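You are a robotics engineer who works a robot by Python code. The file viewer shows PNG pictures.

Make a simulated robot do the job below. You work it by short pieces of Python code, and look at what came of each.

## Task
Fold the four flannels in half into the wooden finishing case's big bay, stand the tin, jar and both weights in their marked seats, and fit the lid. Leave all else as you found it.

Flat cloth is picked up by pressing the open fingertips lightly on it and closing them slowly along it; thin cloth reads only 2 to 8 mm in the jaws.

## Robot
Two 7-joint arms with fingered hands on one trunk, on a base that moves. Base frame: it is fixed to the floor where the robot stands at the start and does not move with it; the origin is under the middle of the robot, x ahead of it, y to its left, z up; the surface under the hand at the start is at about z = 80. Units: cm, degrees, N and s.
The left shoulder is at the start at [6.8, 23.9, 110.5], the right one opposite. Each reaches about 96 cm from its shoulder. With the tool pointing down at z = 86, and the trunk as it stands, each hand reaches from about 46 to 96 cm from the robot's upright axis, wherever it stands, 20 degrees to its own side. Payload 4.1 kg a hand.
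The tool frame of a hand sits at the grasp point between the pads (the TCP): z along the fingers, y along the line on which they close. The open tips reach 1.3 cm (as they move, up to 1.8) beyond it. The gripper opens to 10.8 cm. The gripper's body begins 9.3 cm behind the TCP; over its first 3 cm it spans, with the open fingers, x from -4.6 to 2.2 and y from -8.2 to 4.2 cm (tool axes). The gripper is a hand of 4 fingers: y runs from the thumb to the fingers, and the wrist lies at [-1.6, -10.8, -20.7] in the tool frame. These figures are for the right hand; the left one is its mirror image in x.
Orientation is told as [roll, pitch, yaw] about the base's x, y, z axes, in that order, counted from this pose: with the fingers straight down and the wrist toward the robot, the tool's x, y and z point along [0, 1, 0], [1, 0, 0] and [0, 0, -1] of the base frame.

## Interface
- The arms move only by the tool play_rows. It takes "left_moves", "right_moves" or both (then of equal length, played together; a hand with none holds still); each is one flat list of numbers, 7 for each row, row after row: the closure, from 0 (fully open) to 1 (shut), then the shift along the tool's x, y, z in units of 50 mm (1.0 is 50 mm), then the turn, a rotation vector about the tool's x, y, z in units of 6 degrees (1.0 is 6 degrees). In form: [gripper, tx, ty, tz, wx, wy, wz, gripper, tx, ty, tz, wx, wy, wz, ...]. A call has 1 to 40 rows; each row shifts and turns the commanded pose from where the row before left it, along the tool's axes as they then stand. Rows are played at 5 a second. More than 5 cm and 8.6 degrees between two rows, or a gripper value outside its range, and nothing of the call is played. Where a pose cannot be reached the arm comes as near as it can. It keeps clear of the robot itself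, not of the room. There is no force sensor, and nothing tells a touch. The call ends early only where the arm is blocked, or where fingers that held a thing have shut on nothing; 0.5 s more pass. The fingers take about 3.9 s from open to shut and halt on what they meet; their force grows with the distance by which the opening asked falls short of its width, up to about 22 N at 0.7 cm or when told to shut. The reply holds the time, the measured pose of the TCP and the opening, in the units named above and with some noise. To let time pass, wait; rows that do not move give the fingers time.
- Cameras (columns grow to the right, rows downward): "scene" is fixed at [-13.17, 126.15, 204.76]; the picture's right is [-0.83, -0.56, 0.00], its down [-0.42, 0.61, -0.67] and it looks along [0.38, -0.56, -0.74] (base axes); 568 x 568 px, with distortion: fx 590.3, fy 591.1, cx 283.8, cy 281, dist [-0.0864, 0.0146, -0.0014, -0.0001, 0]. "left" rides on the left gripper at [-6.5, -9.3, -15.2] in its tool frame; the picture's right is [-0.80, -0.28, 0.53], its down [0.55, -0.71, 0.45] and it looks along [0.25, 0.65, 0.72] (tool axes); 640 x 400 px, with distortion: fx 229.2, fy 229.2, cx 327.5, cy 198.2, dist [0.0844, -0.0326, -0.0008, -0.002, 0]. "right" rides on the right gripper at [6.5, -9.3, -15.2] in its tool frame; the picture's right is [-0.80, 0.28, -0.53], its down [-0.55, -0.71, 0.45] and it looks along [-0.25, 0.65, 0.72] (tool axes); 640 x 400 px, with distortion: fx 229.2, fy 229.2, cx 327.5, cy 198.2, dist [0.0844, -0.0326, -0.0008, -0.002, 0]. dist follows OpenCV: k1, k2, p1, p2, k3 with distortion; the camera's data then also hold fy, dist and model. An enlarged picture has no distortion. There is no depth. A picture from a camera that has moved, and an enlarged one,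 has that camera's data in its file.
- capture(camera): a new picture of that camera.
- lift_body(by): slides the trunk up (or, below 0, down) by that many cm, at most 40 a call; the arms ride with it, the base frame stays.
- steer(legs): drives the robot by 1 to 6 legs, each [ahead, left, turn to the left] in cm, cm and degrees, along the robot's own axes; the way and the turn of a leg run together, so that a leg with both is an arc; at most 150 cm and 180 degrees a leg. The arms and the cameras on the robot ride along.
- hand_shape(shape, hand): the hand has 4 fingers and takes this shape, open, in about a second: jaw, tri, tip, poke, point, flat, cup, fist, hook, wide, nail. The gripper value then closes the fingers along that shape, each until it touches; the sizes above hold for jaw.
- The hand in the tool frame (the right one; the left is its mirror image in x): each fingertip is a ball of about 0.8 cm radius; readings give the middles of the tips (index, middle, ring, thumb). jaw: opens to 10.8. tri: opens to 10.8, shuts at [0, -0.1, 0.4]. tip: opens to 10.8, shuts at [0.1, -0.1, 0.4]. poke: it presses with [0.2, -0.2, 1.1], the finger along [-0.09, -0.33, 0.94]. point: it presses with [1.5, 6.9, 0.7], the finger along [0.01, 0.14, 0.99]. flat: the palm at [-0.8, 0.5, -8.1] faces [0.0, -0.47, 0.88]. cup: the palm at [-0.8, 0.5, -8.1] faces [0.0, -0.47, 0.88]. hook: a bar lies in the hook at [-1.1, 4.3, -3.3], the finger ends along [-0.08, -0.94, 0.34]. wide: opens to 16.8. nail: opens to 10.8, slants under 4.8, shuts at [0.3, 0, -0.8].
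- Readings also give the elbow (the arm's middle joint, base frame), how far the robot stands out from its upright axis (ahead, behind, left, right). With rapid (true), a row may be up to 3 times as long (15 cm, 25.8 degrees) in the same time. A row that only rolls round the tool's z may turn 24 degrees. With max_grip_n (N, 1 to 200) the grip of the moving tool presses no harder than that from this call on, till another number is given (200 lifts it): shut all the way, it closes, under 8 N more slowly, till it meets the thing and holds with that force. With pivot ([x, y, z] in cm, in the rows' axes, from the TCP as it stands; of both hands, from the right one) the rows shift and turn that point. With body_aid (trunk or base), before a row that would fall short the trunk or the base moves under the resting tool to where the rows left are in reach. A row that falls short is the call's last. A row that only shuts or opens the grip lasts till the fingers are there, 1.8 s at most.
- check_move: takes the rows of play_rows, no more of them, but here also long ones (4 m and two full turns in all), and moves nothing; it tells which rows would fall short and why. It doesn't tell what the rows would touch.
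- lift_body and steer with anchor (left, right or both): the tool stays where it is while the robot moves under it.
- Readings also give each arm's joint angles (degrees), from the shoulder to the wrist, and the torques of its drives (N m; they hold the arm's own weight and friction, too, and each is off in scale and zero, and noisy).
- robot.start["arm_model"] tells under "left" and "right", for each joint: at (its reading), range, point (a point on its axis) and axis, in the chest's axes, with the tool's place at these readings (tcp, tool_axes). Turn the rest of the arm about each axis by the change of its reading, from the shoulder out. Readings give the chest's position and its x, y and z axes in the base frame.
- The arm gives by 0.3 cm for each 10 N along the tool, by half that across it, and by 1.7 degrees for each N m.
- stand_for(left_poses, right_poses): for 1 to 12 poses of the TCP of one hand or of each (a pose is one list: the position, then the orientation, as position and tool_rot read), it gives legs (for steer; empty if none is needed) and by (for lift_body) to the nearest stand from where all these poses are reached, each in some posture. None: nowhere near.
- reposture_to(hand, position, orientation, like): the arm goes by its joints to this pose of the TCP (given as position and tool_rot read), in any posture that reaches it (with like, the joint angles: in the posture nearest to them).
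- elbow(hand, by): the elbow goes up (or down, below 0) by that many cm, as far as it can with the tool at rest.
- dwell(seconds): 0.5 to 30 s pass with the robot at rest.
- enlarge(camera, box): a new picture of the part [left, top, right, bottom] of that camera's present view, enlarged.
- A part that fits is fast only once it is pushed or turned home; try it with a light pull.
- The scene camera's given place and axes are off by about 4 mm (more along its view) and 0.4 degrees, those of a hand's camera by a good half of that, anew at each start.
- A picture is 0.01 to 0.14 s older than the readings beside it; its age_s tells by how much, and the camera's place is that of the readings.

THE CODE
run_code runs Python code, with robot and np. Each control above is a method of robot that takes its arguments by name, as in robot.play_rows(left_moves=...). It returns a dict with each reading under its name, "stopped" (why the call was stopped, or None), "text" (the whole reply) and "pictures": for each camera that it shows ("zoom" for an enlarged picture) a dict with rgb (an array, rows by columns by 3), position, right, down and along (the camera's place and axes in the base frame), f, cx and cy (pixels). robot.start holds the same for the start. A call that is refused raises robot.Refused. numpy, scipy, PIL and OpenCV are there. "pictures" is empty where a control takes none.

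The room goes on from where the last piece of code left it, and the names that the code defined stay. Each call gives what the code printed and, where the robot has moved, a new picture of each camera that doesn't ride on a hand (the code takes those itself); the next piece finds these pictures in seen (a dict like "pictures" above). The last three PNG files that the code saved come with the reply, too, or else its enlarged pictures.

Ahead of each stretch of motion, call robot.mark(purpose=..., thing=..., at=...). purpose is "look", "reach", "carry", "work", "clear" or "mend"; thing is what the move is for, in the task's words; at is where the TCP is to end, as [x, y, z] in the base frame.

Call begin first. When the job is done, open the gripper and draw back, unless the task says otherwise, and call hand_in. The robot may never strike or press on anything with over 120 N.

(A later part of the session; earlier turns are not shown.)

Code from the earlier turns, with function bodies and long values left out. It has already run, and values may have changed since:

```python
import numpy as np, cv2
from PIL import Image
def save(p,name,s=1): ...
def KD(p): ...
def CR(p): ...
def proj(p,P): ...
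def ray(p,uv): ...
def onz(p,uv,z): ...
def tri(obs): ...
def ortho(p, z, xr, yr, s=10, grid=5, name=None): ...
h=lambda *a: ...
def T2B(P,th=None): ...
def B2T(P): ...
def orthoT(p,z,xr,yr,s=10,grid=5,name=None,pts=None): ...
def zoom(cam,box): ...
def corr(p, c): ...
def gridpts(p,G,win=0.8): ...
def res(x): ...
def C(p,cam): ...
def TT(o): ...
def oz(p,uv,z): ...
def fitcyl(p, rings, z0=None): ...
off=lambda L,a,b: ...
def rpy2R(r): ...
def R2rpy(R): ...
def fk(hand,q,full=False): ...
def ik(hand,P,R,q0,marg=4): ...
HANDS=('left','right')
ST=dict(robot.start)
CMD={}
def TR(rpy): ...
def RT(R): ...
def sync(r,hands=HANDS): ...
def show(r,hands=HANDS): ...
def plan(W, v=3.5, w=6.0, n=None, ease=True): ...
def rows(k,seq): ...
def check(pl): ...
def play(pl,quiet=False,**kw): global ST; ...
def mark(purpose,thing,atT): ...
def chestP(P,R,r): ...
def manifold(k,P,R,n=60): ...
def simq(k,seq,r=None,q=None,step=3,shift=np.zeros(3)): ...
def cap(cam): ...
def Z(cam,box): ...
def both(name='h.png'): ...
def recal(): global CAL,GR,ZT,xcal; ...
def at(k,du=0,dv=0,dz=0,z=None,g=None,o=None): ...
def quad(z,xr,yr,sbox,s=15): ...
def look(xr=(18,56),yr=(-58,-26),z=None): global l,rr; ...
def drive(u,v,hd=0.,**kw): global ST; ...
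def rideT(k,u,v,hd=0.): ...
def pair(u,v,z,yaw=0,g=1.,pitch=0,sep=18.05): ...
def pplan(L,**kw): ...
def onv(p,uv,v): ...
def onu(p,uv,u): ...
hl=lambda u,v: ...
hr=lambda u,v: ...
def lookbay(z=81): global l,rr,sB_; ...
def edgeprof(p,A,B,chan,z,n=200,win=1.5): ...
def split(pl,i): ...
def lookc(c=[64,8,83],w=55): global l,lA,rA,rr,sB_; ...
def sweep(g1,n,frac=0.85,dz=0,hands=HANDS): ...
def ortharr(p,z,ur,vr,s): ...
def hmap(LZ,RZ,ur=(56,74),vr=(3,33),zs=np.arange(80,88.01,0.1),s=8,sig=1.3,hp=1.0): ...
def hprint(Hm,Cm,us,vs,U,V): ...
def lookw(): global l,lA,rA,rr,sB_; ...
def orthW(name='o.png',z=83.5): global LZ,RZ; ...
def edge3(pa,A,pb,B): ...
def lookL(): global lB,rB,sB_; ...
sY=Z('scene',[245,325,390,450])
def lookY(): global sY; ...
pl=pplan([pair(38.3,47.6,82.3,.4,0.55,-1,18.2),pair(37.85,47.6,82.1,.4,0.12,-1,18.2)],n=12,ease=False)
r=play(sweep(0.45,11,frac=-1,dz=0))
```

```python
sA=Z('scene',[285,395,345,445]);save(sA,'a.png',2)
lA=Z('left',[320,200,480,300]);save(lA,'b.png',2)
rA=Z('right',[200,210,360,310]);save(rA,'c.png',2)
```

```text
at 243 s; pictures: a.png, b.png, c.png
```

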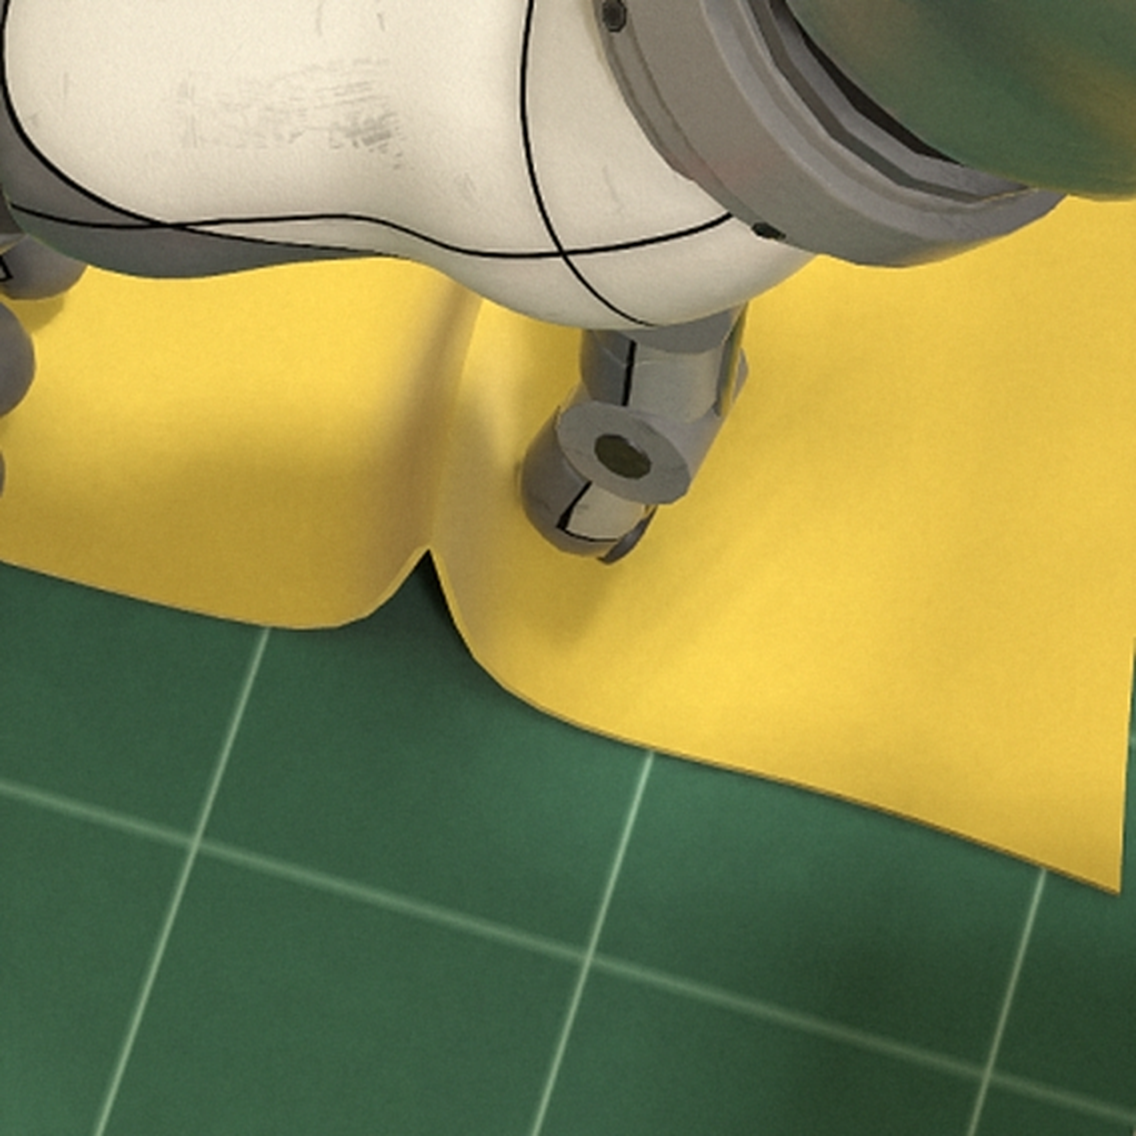

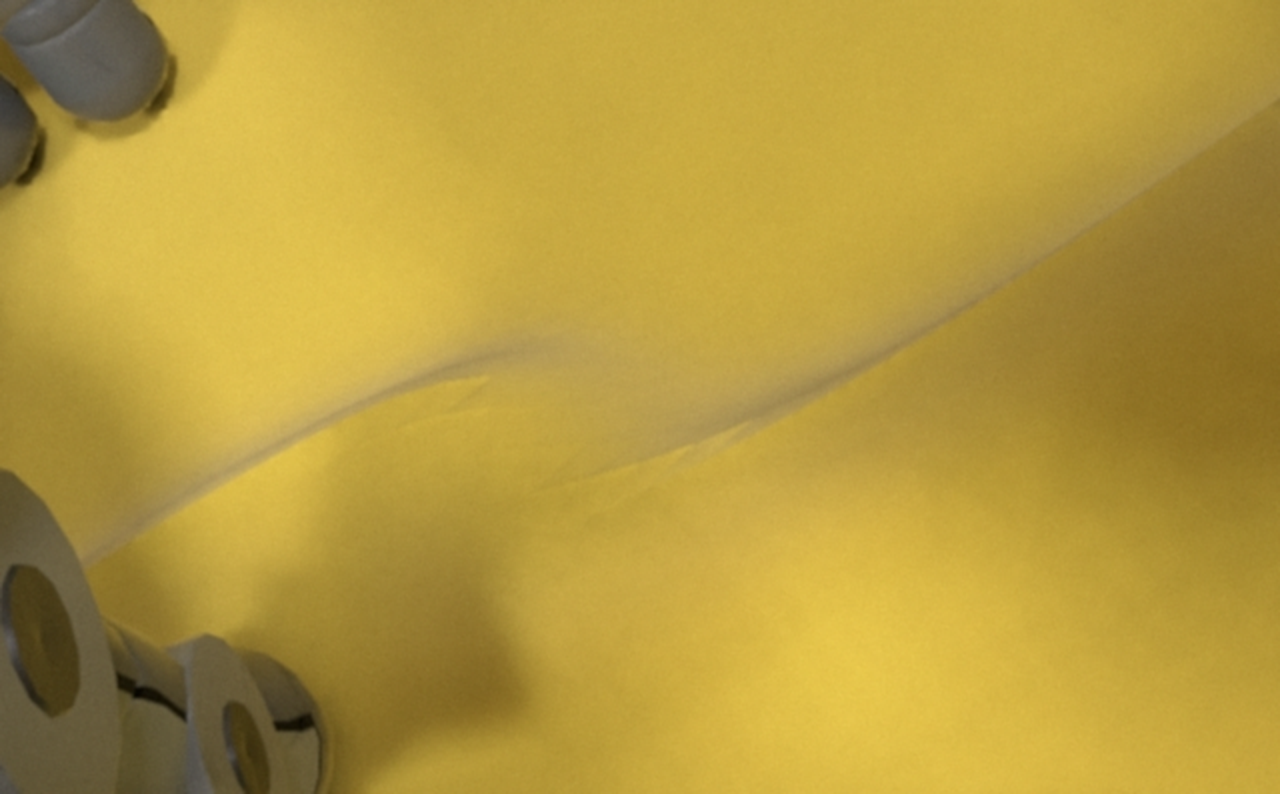

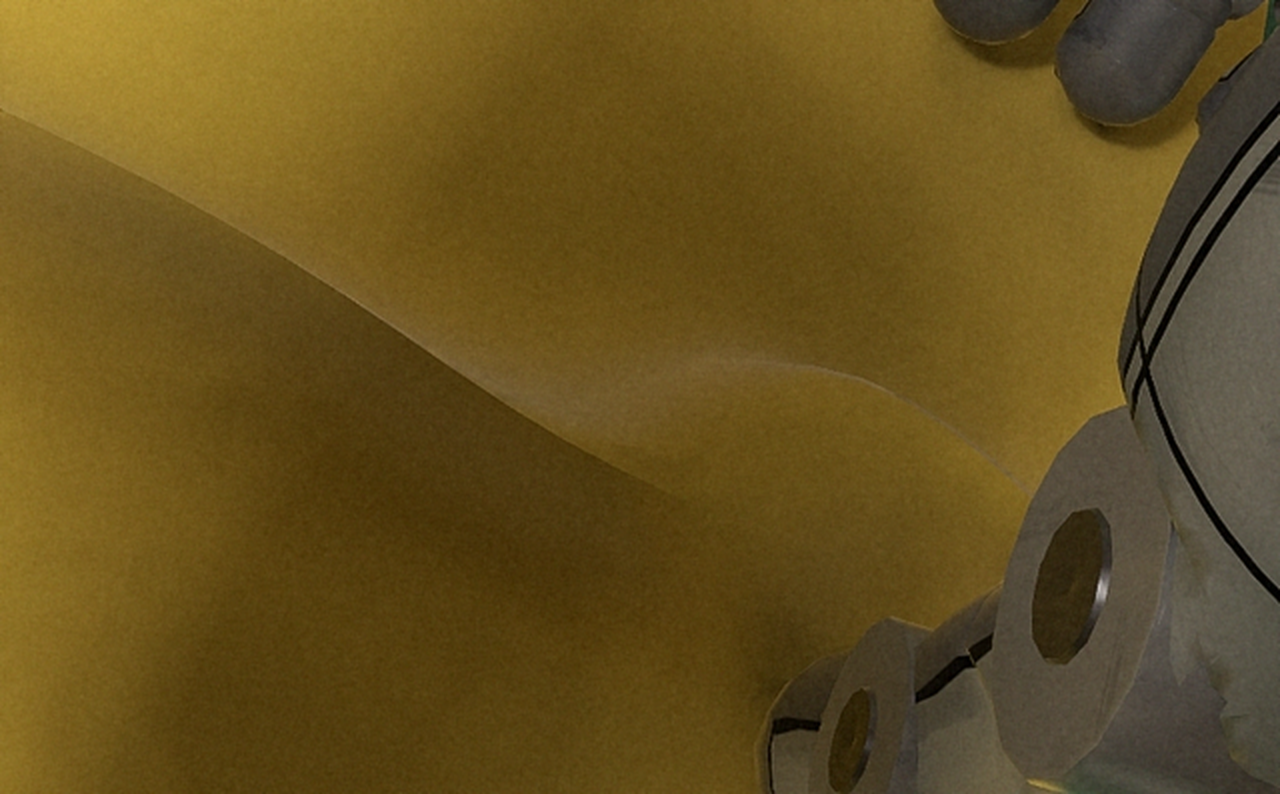

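```python
mark('work','yellow flannel',[38.3,47.6,81.35])
pl=plan({'left':[((37.6,56.71,81.35),[0,-1,.4],1.0)],'right':[((39.0,38.51,81.35),[0,-1,.4],1.0)]},n=14,ease=False)
r=play(pl)
if r['stopped']:
    sync(r)
    for k in HANDS: CMD[k][2]=1.
lookY()
```

```text
t 245.9 stopped None base [-16.26  47.27] -0.12 chest z 110.53
left T [37.68 56.63 81.66] [-0.1  -1.1   0.68] cmd [37.6  56.71 81.35] w 0.78 elbow [20.49 90.48 93.2 ]
   q [48.7, 41.1, -64.5, 133.7, 23.8, -101.7, 86.7] tq [14.02, 5.34, 4.03, 3.47, -0.37, -0.13, -0.23]
   tips [[-0.97, 1.2, 0.4], [1.08, 0.92, 0.29], [2.89, 0.89, -0.04], [-0.26, 0.16, -0.21]]
right T [38.97 38.52 81.41] [ 0.1  -0.9   0.58] cmd [39.   38.51 81.35] w 5.91 elbow [ 25.68   4.51 110.6 ]
   q [76.3, 50.4, -77.2, 118.6, -134.3, 79.9, -91.1] tq [17.76, 5.96, 8.63, 0.3, 0.5, 0.14, -0.26]
   tips [[0.95, 3.7, 0.4], [-0.93, 3.68, 0.38], [-2.67, 3.86, 0.0], [-0.41, -3.65, 0.28]]
at 246 s; pictures: scene, o.png, a.png, h.png
```

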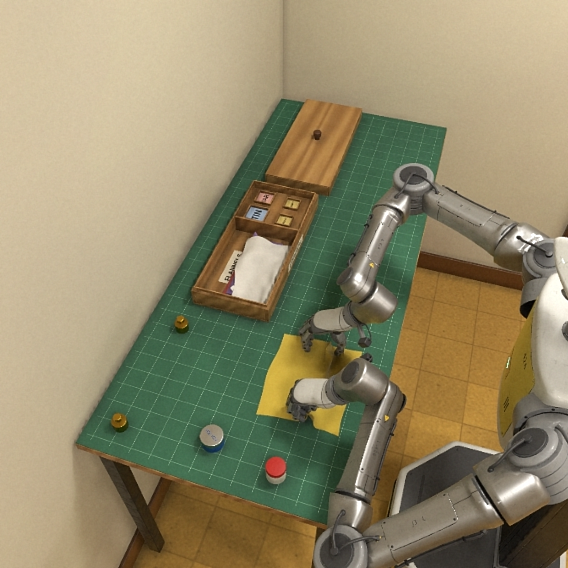

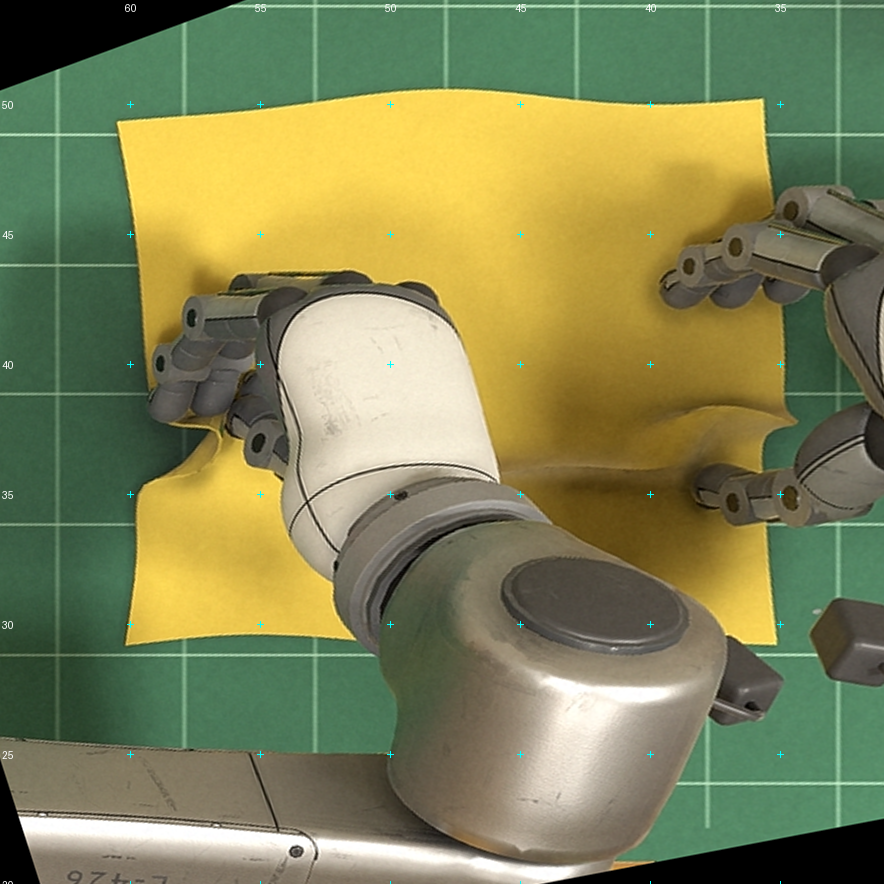

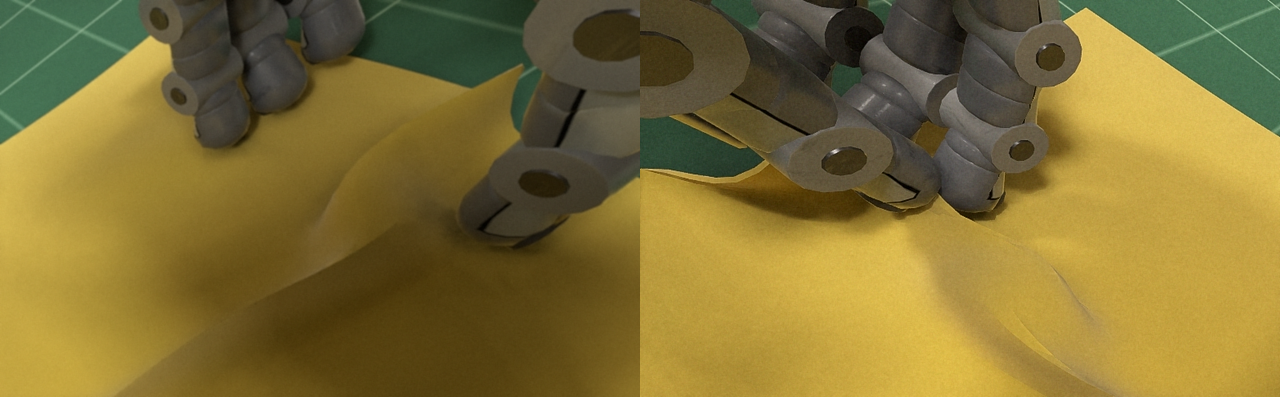

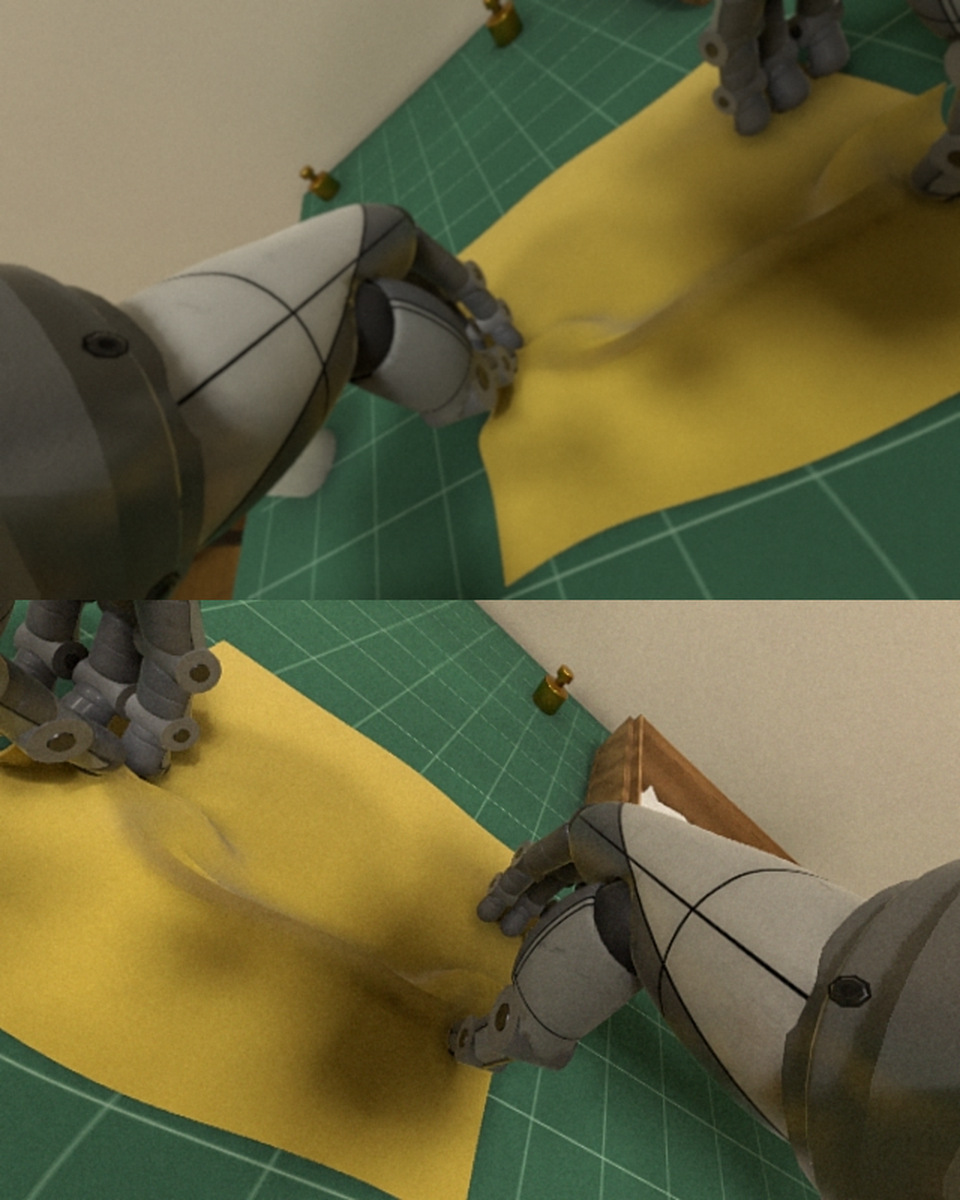

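```python
print(ST['text'][:900])
CMD['right'][2]=0.45
mark('work','yellow flannel',[37.8,38.5,81.45])
pl=plan({'right':[((37.8,38.51,81.45),[0,-1,.4],1.0)]},n=12,ease=False)
r=play(pl)
if r['stopped']:
    sync(r)
    for k in HANDS: CMD[k][2]=1.
lookY()
```

```text
t: 245.9
left_position: [20.36, 64.9, 81.66]
left_tool_rot: [-0.1, -1.1, 16.9]
left_width: 0.78
left_shape: jaw
left_fingertips: [[-0.97, 1.2, 0.4], [1.08, 0.92, 0.29], [2.89, 0.89, -0.04], [-0.26, 0.16, -0.21]]
left_joint angles: [48.7, 41.1, -64.5, 133.7, 23.8, -101.7, 86.7]
left_joint torques: [14.02, 5.34, 4.03, 3.47, -0.37, -0.13, -0.23]
left_elbow: [-5.6, 92.6, 93.2]
right_position: [26.66, 47.87, 81.41]
right_tool_rot: [0.1, -0.9, 16.8]
right_width: 5.91
right_shape: jaw
right_fingertips: [[0.95, 3.7, 0.4], [-0.93, 3.68, 0.38], [-2.67, 3.86, 0.0], [-0.41, -3.65, 0.28]]
right_joint angles: [76.3, 50.4, -77.2, 118.6, -134.3, 79.9, -91.1]
right_joint torques: [17.76, 5.96, 8.63, 0.3, 0.5, 0.14, -0.26]
right_elbow: [23.4, 11.5, 110.6]
left joints allow a turn about the tool's z of: [270.0, -50.0]
right joints allow a turn about the tool's z of: [290.0, -50.0]
trunk travel left (down, 
t 248.9 stopped None base [-16.26  47.27] -0.12 chest z 110.53
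right T [37.79 38.51 81.49] [ 0.1  -1.    0.58] cmd [37.8  38.51 81.45] w 0.0 elbow [ 25.65   4.41 110.5 ]
   q [76.2, 50.4, -77.2, 120.8, -134.7, 81.3, -89.6] tq [18.48, 6.44, 7.81, 1.72, 0.82, 0.12, -0.18]
   tips [[0.91, 0.31, 0.44], [-0.92, 0.47, 0.49], [-2.68, 0.22, 0.05], [0.02, -1.3, 0.35]]
at 249 s; pictures: scene, o.png, a.png, h.png
```

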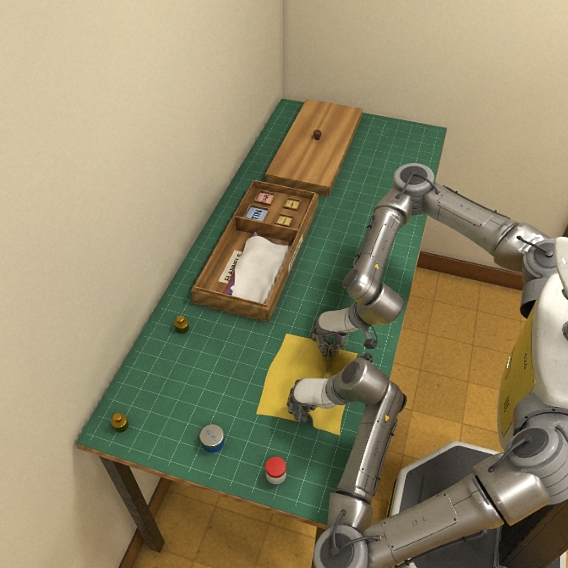

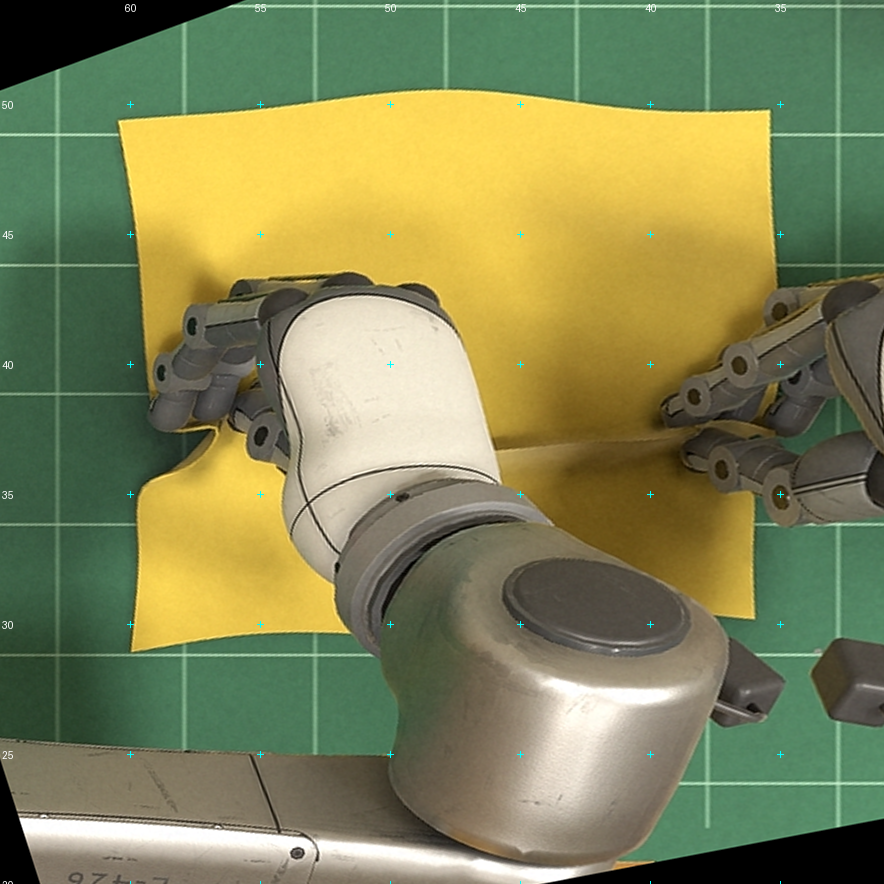

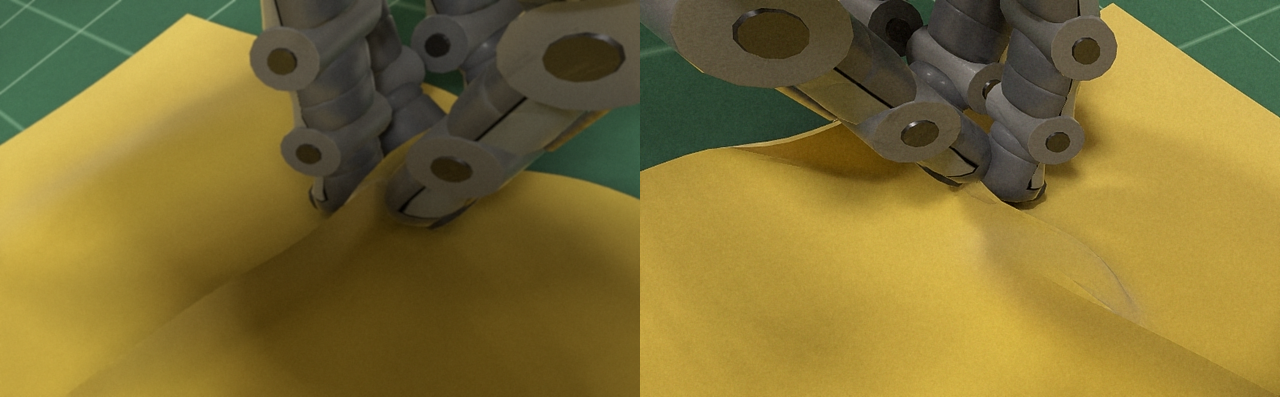

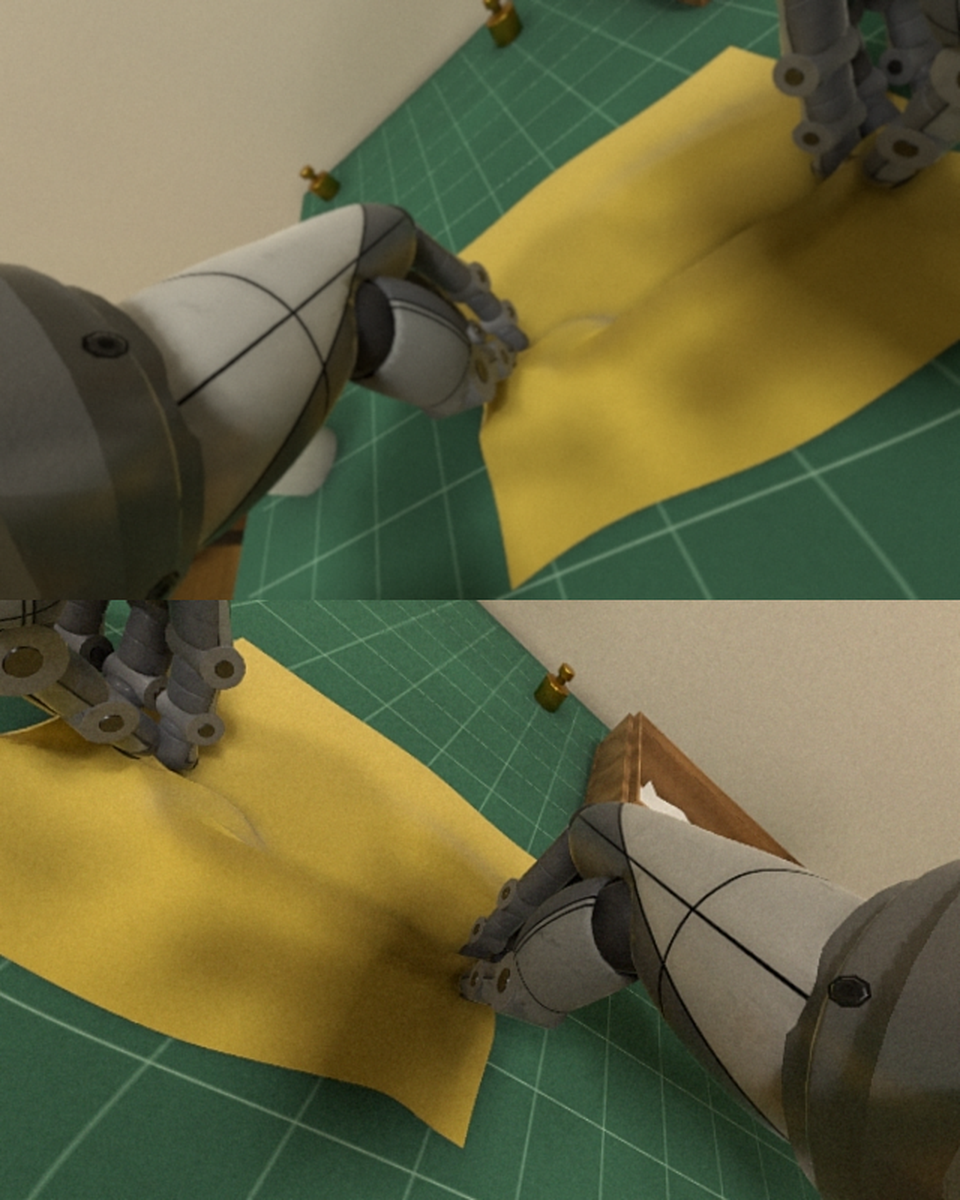

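```python
mark('carry','yellow flannel',[37.8,47.6,85.5])
pl=pplan([pair(37.8,47.6,85.5,.4,1.,-1,18.4)],n=7)
r=play(pl)
if r['stopped']:
    sync(r)
    for k in HANDS: CMD[k][2]=1.
lookY()
```

```text
t 251.4 stopped None base [-16.26  47.27] -0.12 chest z 110.49
left T [37.65 56.73 85.58] [-0.   -1.    0.58] cmd [37.74 56.8  85.5 ] w 0.06 elbow [21.89 90.28 95.4 ]
   q [52.3, 41.7, -61.0, 136.3, 30.0, -105.6, 87.2] tq [16.76, 5.38, 5.48, 2.86, -1.18, 0.11, -0.14]
   tips [[-1.28, 0.95, 0.52], [1.08, 0.52, 0.13], [2.88, 0.36, 0.01], [-0.36, 0.54, -0.26]]
right T [37.79 38.37 85.47] [ 0.1  -1.    0.58] cmd [37.86 38.4  85.5 ] w 0.0 elbow [ 25.42   3.96 113.1 ]
   q [79.6, 52.5, -74.8, 121.9, -129.5, 82.7, -91.1] tq [18.92, 6.44, 9.37, -1.2, -0.15, -0.03, -0.2]
   tips [[0.82, 0.3, 0.45], [-1.05, 0.42, 0.36], [-2.65, -0.04, -0.06], [0.07, -1.12, 0.39]]
at 251 s; pictures: scene, o.png, a.png, h.png
```

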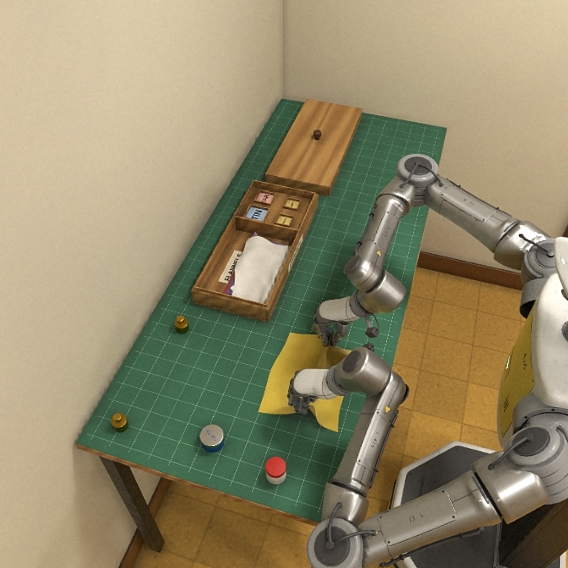

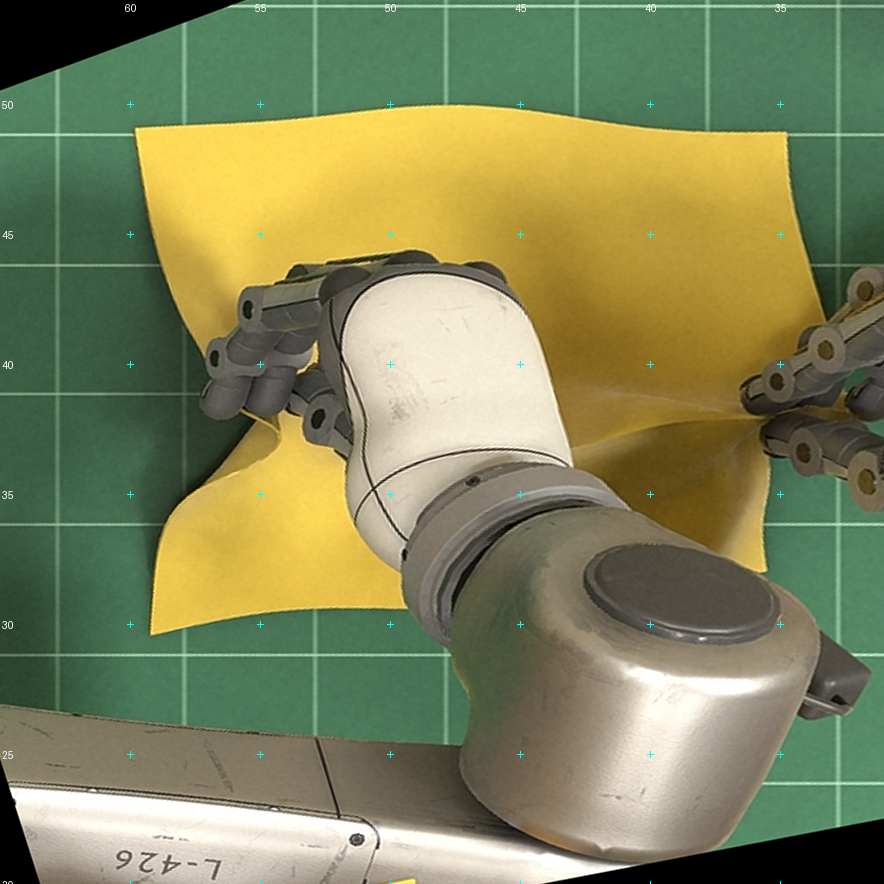

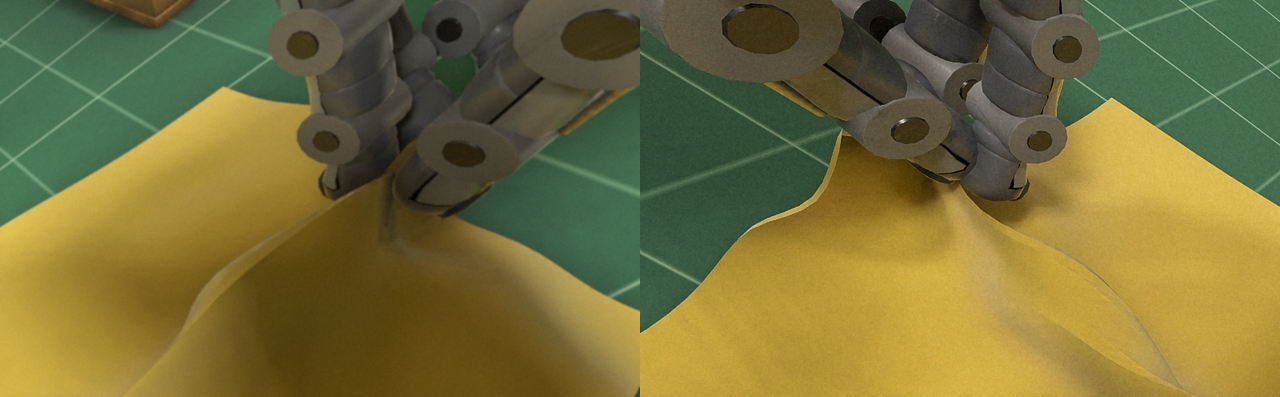

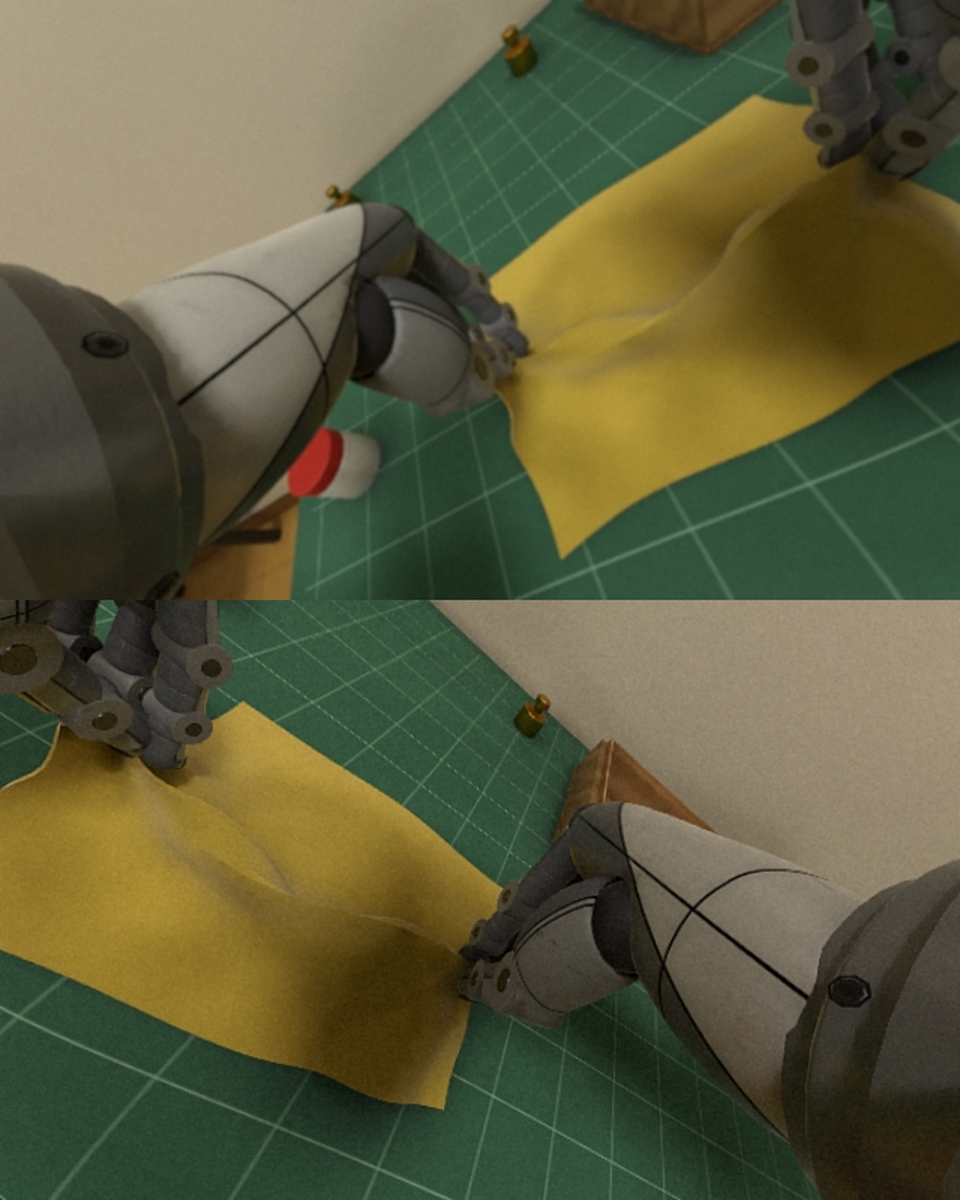

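```python
mark('carry','yellow flannel',[41,47.6,97])
pl=pplan([pair(38.3,47.6,90,.3,1.,-1,18.7),pair(41,47.6,97.5,0,1.,-1,19.0)],n=13)
r=robot.check_move(**{k+'_moves':rows(k,s) for k,s in pl.items()});assert 'every row' in r['text'],r['text']
r=play(pl)
if r['stopped']:
    sync(r)
    for k in HANDS: CMD[k][2]=1.
l,rr=both()
sY=Z('scene',[245,305,375,435]);save(sY,'a.png',2)
```

```text
t 254.5 stopped None base [-16.26  47.27] -0.12 chest z 110.41
left T [40.91 57.08 97.64] [-0.   -1.    0.18] cmd [41.  57.1 97.5] w 0.06 elbow [ 25.42  91.33 108.7 ]
   q [71.8, 49.7, -57.5, 134.4, 53.1, -102.5, 90.2] tq [19.0, 5.99, 6.32, 0.91, -1.15, 0.06, -0.12]
   tips [[-1.28, 0.95, 0.52], [1.08, 0.52, 0.13], [2.88, 0.36, 0.01], [-0.36, 0.54, -0.26]]
right T [40.95 38.13 97.48] [ 0.1  -0.9   0.18] cmd [41.  38.1 97.5] w 0.0 elbow [ 24.29   3.66 119.8 ]
   q [89.4, 56.5, -68.1, 114.9, -114.4, 84.5, -101.5] tq [18.76, 6.76, 9.86, -3.65, -0.2, -0.05, -0.09]
   tips [[0.82, 0.3, 0.45], [-1.05, 0.42, 0.36], [-2.65, -0.04, -0.06], [0.07, -1.12, 0.39]]
at 256 s; pictures: scene, h.png, a.png
```

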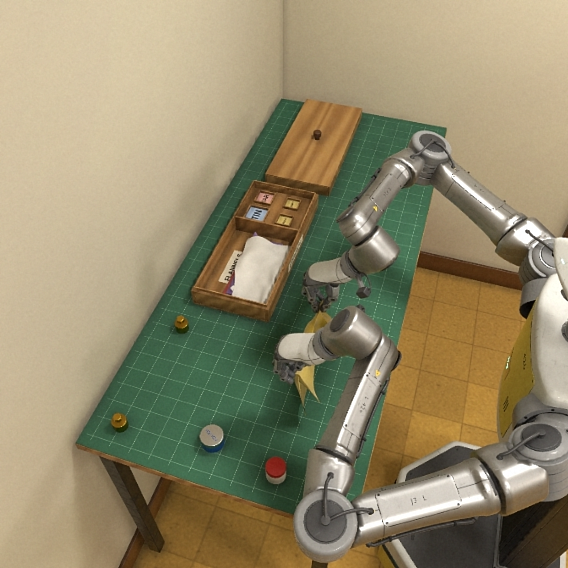

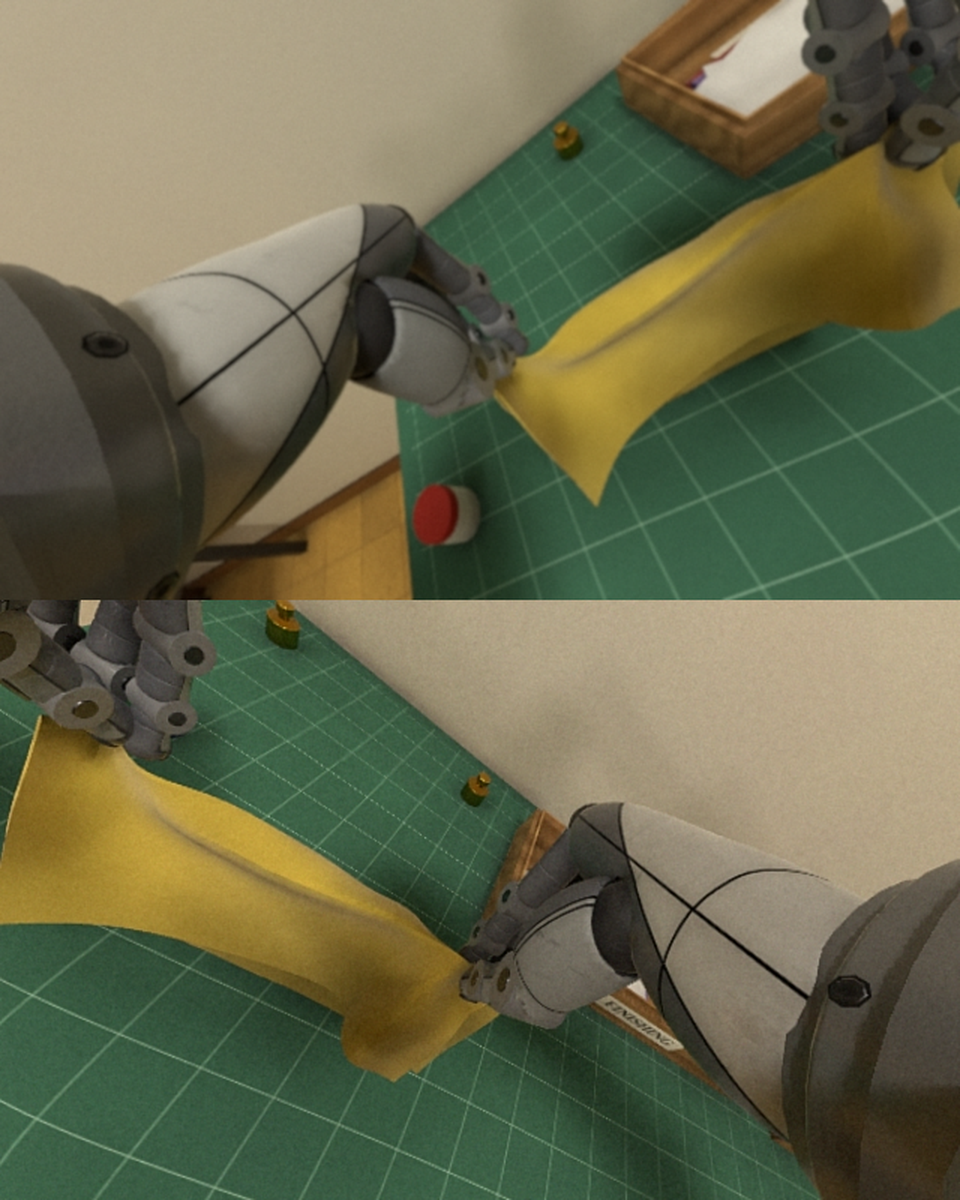

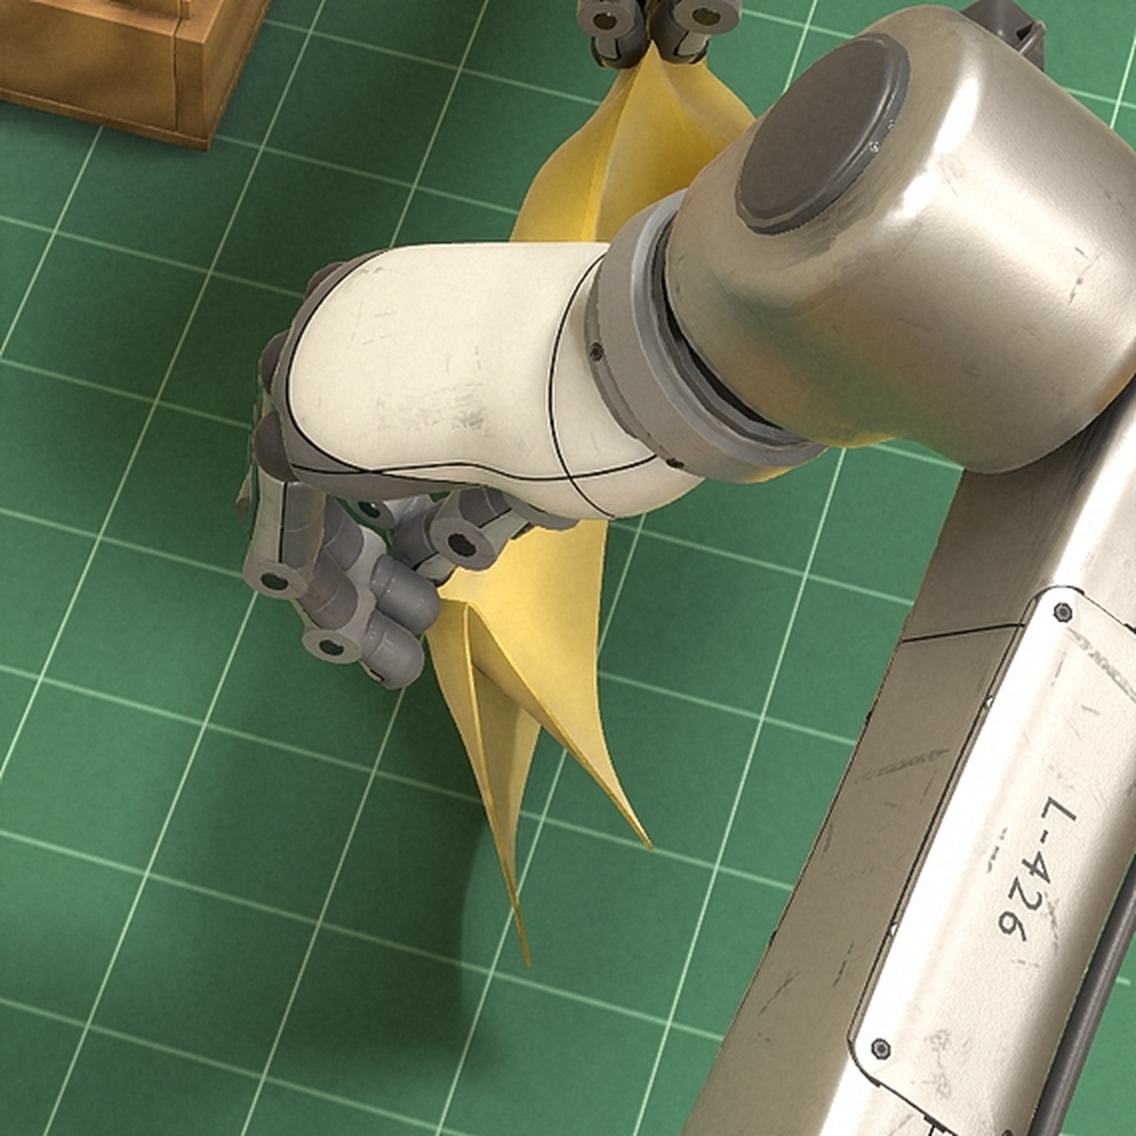

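```python
lA=Z('left',[440,80,640,280]);rA=Z('right',[170,190,370,340]);save(lA,'a.png',2);save(rA,'b.png',2)
print(TT([(sY,h(652,849)),(l,hl(598,505))]))
print('far-left corner on u=40.5', onu(sY,[h(529,966)],40.5))
```

```text
(array([34.88, 57.83, 88.37]), [0.14, 0.14])
far-left corner on u=40.5 [[40.5  46.42 59.42]]
at 256 s; pictures: a.png, b.png
```

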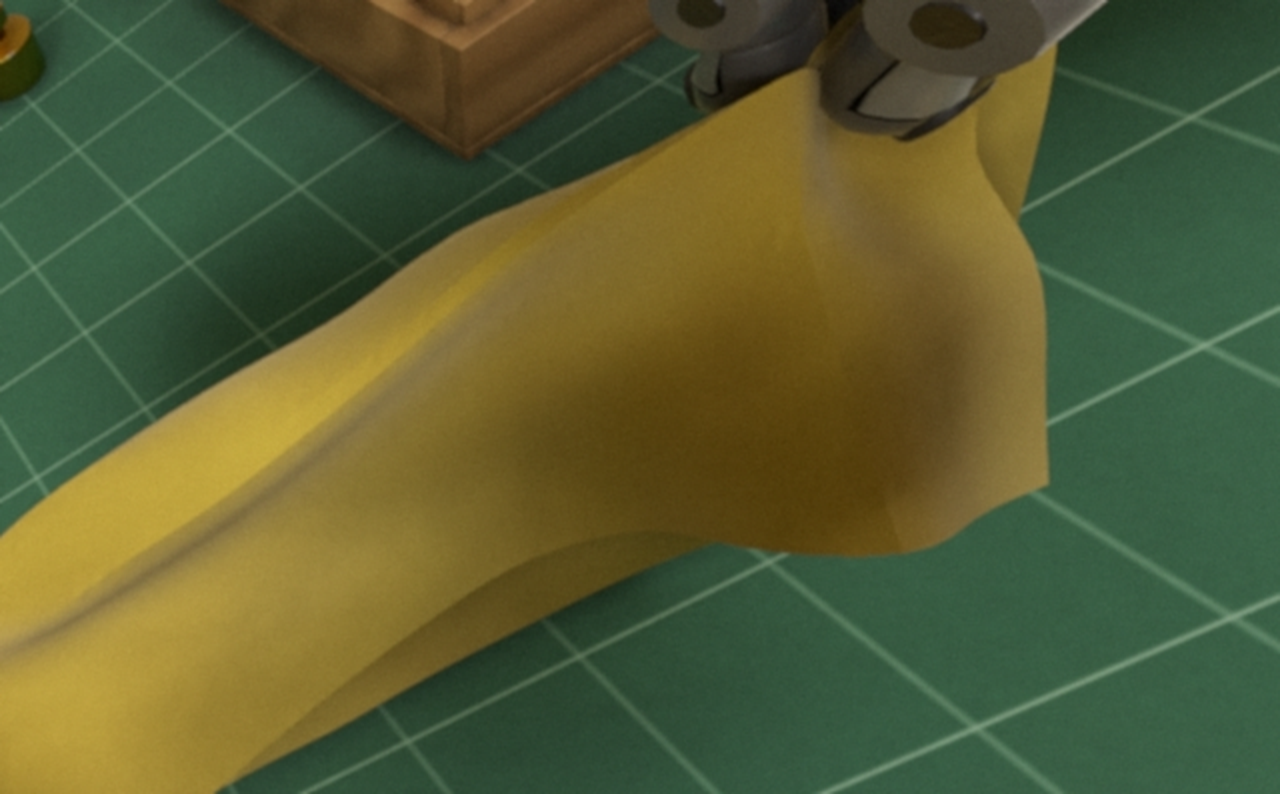

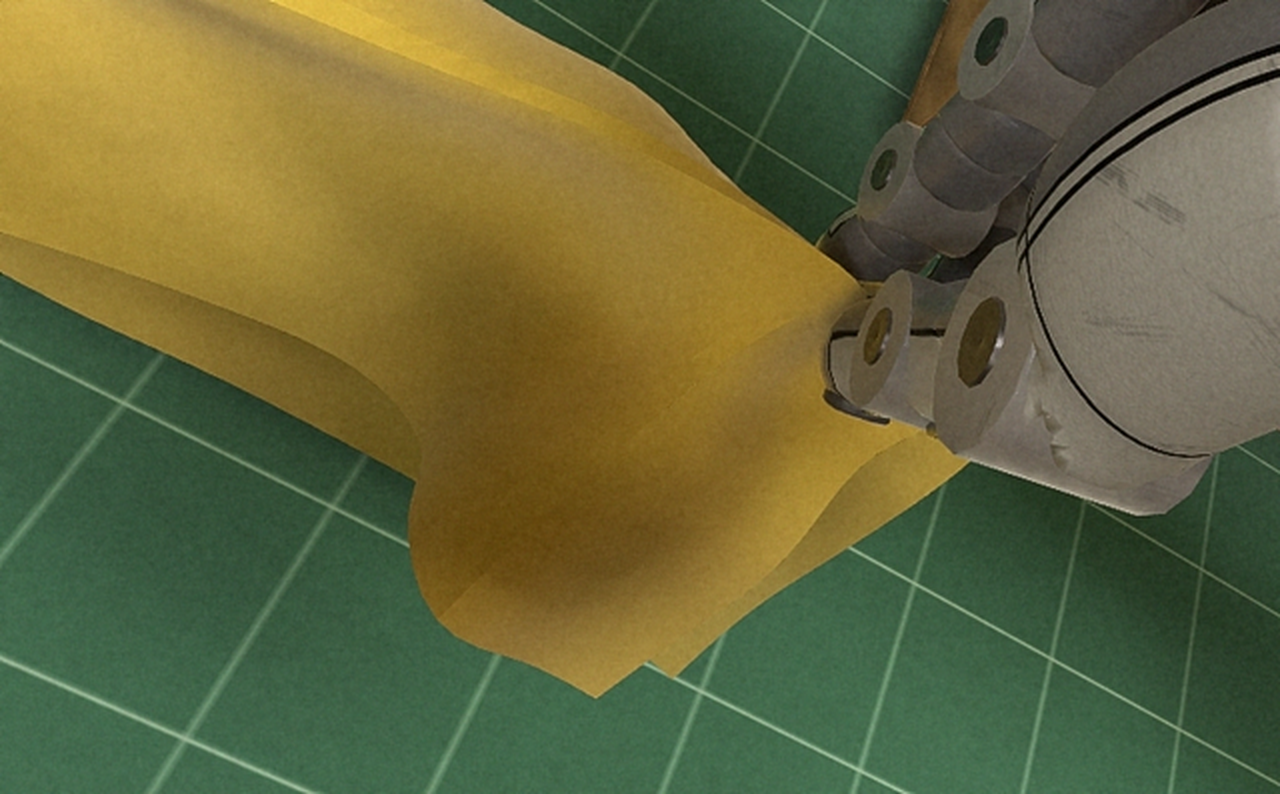

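```python
mark('carry','yellow flannel',[72.3,17.4,86.6])
r=drive(-10.5,17.2)
for k in HANDS: CMD[k][2]=1.
vv=17.5
pl=pplan([pair(56,vv,97.2,0,1.,0,19.1),pair(62,vv,95,0,1.,2,19.2),pair(67,vv,91.4,0,1.,3,19.2)],v=2.2)
r=robot.check_move(**{k+'_moves':rows(k,s) for k,s in pl.items()});assert 'every row' in r['text'],r['text']
r=play(pl)
if r['stopped']:
    sync(r)
    for k in HANDS: CMD[k][2]=1.
l,rr=both()
sY=Z('scene',[200,205,315,320]);save(sY,'a.png',2)
```

```text
t 258.5 stopped None base [-10.6   17.92] 0.08 chest z 110.41
left T [46.62 27.34 97.61] [ 0.   -1.    0.48] cmd [46.62 27.34 97.61] w 0.06 elbow [ 30.91  61.51 108.7 ]
   q [71.7, 49.7, -57.5, 134.4, 53.0, -102.4, 90.2] tq [18.38, 6.75, 6.37, 1.21, -1.14, 0.09, -0.14]
   tips [[-1.28, 0.95, 0.52], [1.08, 0.52, 0.13], [2.88, 0.36, 0.01], [-0.36, 0.54, -0.26]]
right T [46.67  8.39 97.5 ] [-0.1  -1.    0.38] cmd [46.67  8.39 97.5 ] w 0.0 elbow [ 30.29 -26.2  119.9 ]
   q [89.6, 56.5, -68.2, 115.0, -114.5, 84.8, -101.4] tq [19.54, 6.36, 9.09, -3.63, -0.16, -0.05, -0.07]
   tips [[0.82, 0.3, 0.45], [-1.05, 0.42, 0.36], [-2.65, -0.04, -0.06], [0.07, -1.12, 0.39]]
t 261.7 stopped None base [-10.6   17.92] 0.08 chest z 110.29
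left T [67.   27.09 91.42] [ 0.    2.8  -0.12] cmd [67.  27.1 91.4] w 0.06 elbow [ 34.37  54.05 106.9 ]
   q [74.4, 37.6, -62.4, 88.9, 50.9, -80.2, 64.7] tq [23.62, 7.62, 6.89, 1.99, -1.14, 0.34, -0.12]
   tips [[-1.28, 0.95, 0.52], [1.08, 0.52, 0.13], [2.88, 0.36, 0.01], [-0.36, 0.54, -0.26]]
right T [67.    7.86 91.38] [-0.1   3.    0.08] cmd [67.   7.9 91.4] w 0.0 elbow [ 34.75 -18.75 114.1 ]
   q [85.0, 41.7, -70.5, 68.6, -113.0, 68.5, -131.9] tq [24.02, 10.36, 9.78, -1.51, 0.43, -0.31, -0.14]
   tips [[0.82, 0.3, 0.45], [-1.05, 0.42, 0.36], [-2.65, -0.04, -0.06], [0.07, -1.12, 0.39]]
at 262 s; pictures: scene, h.png, a.png
```

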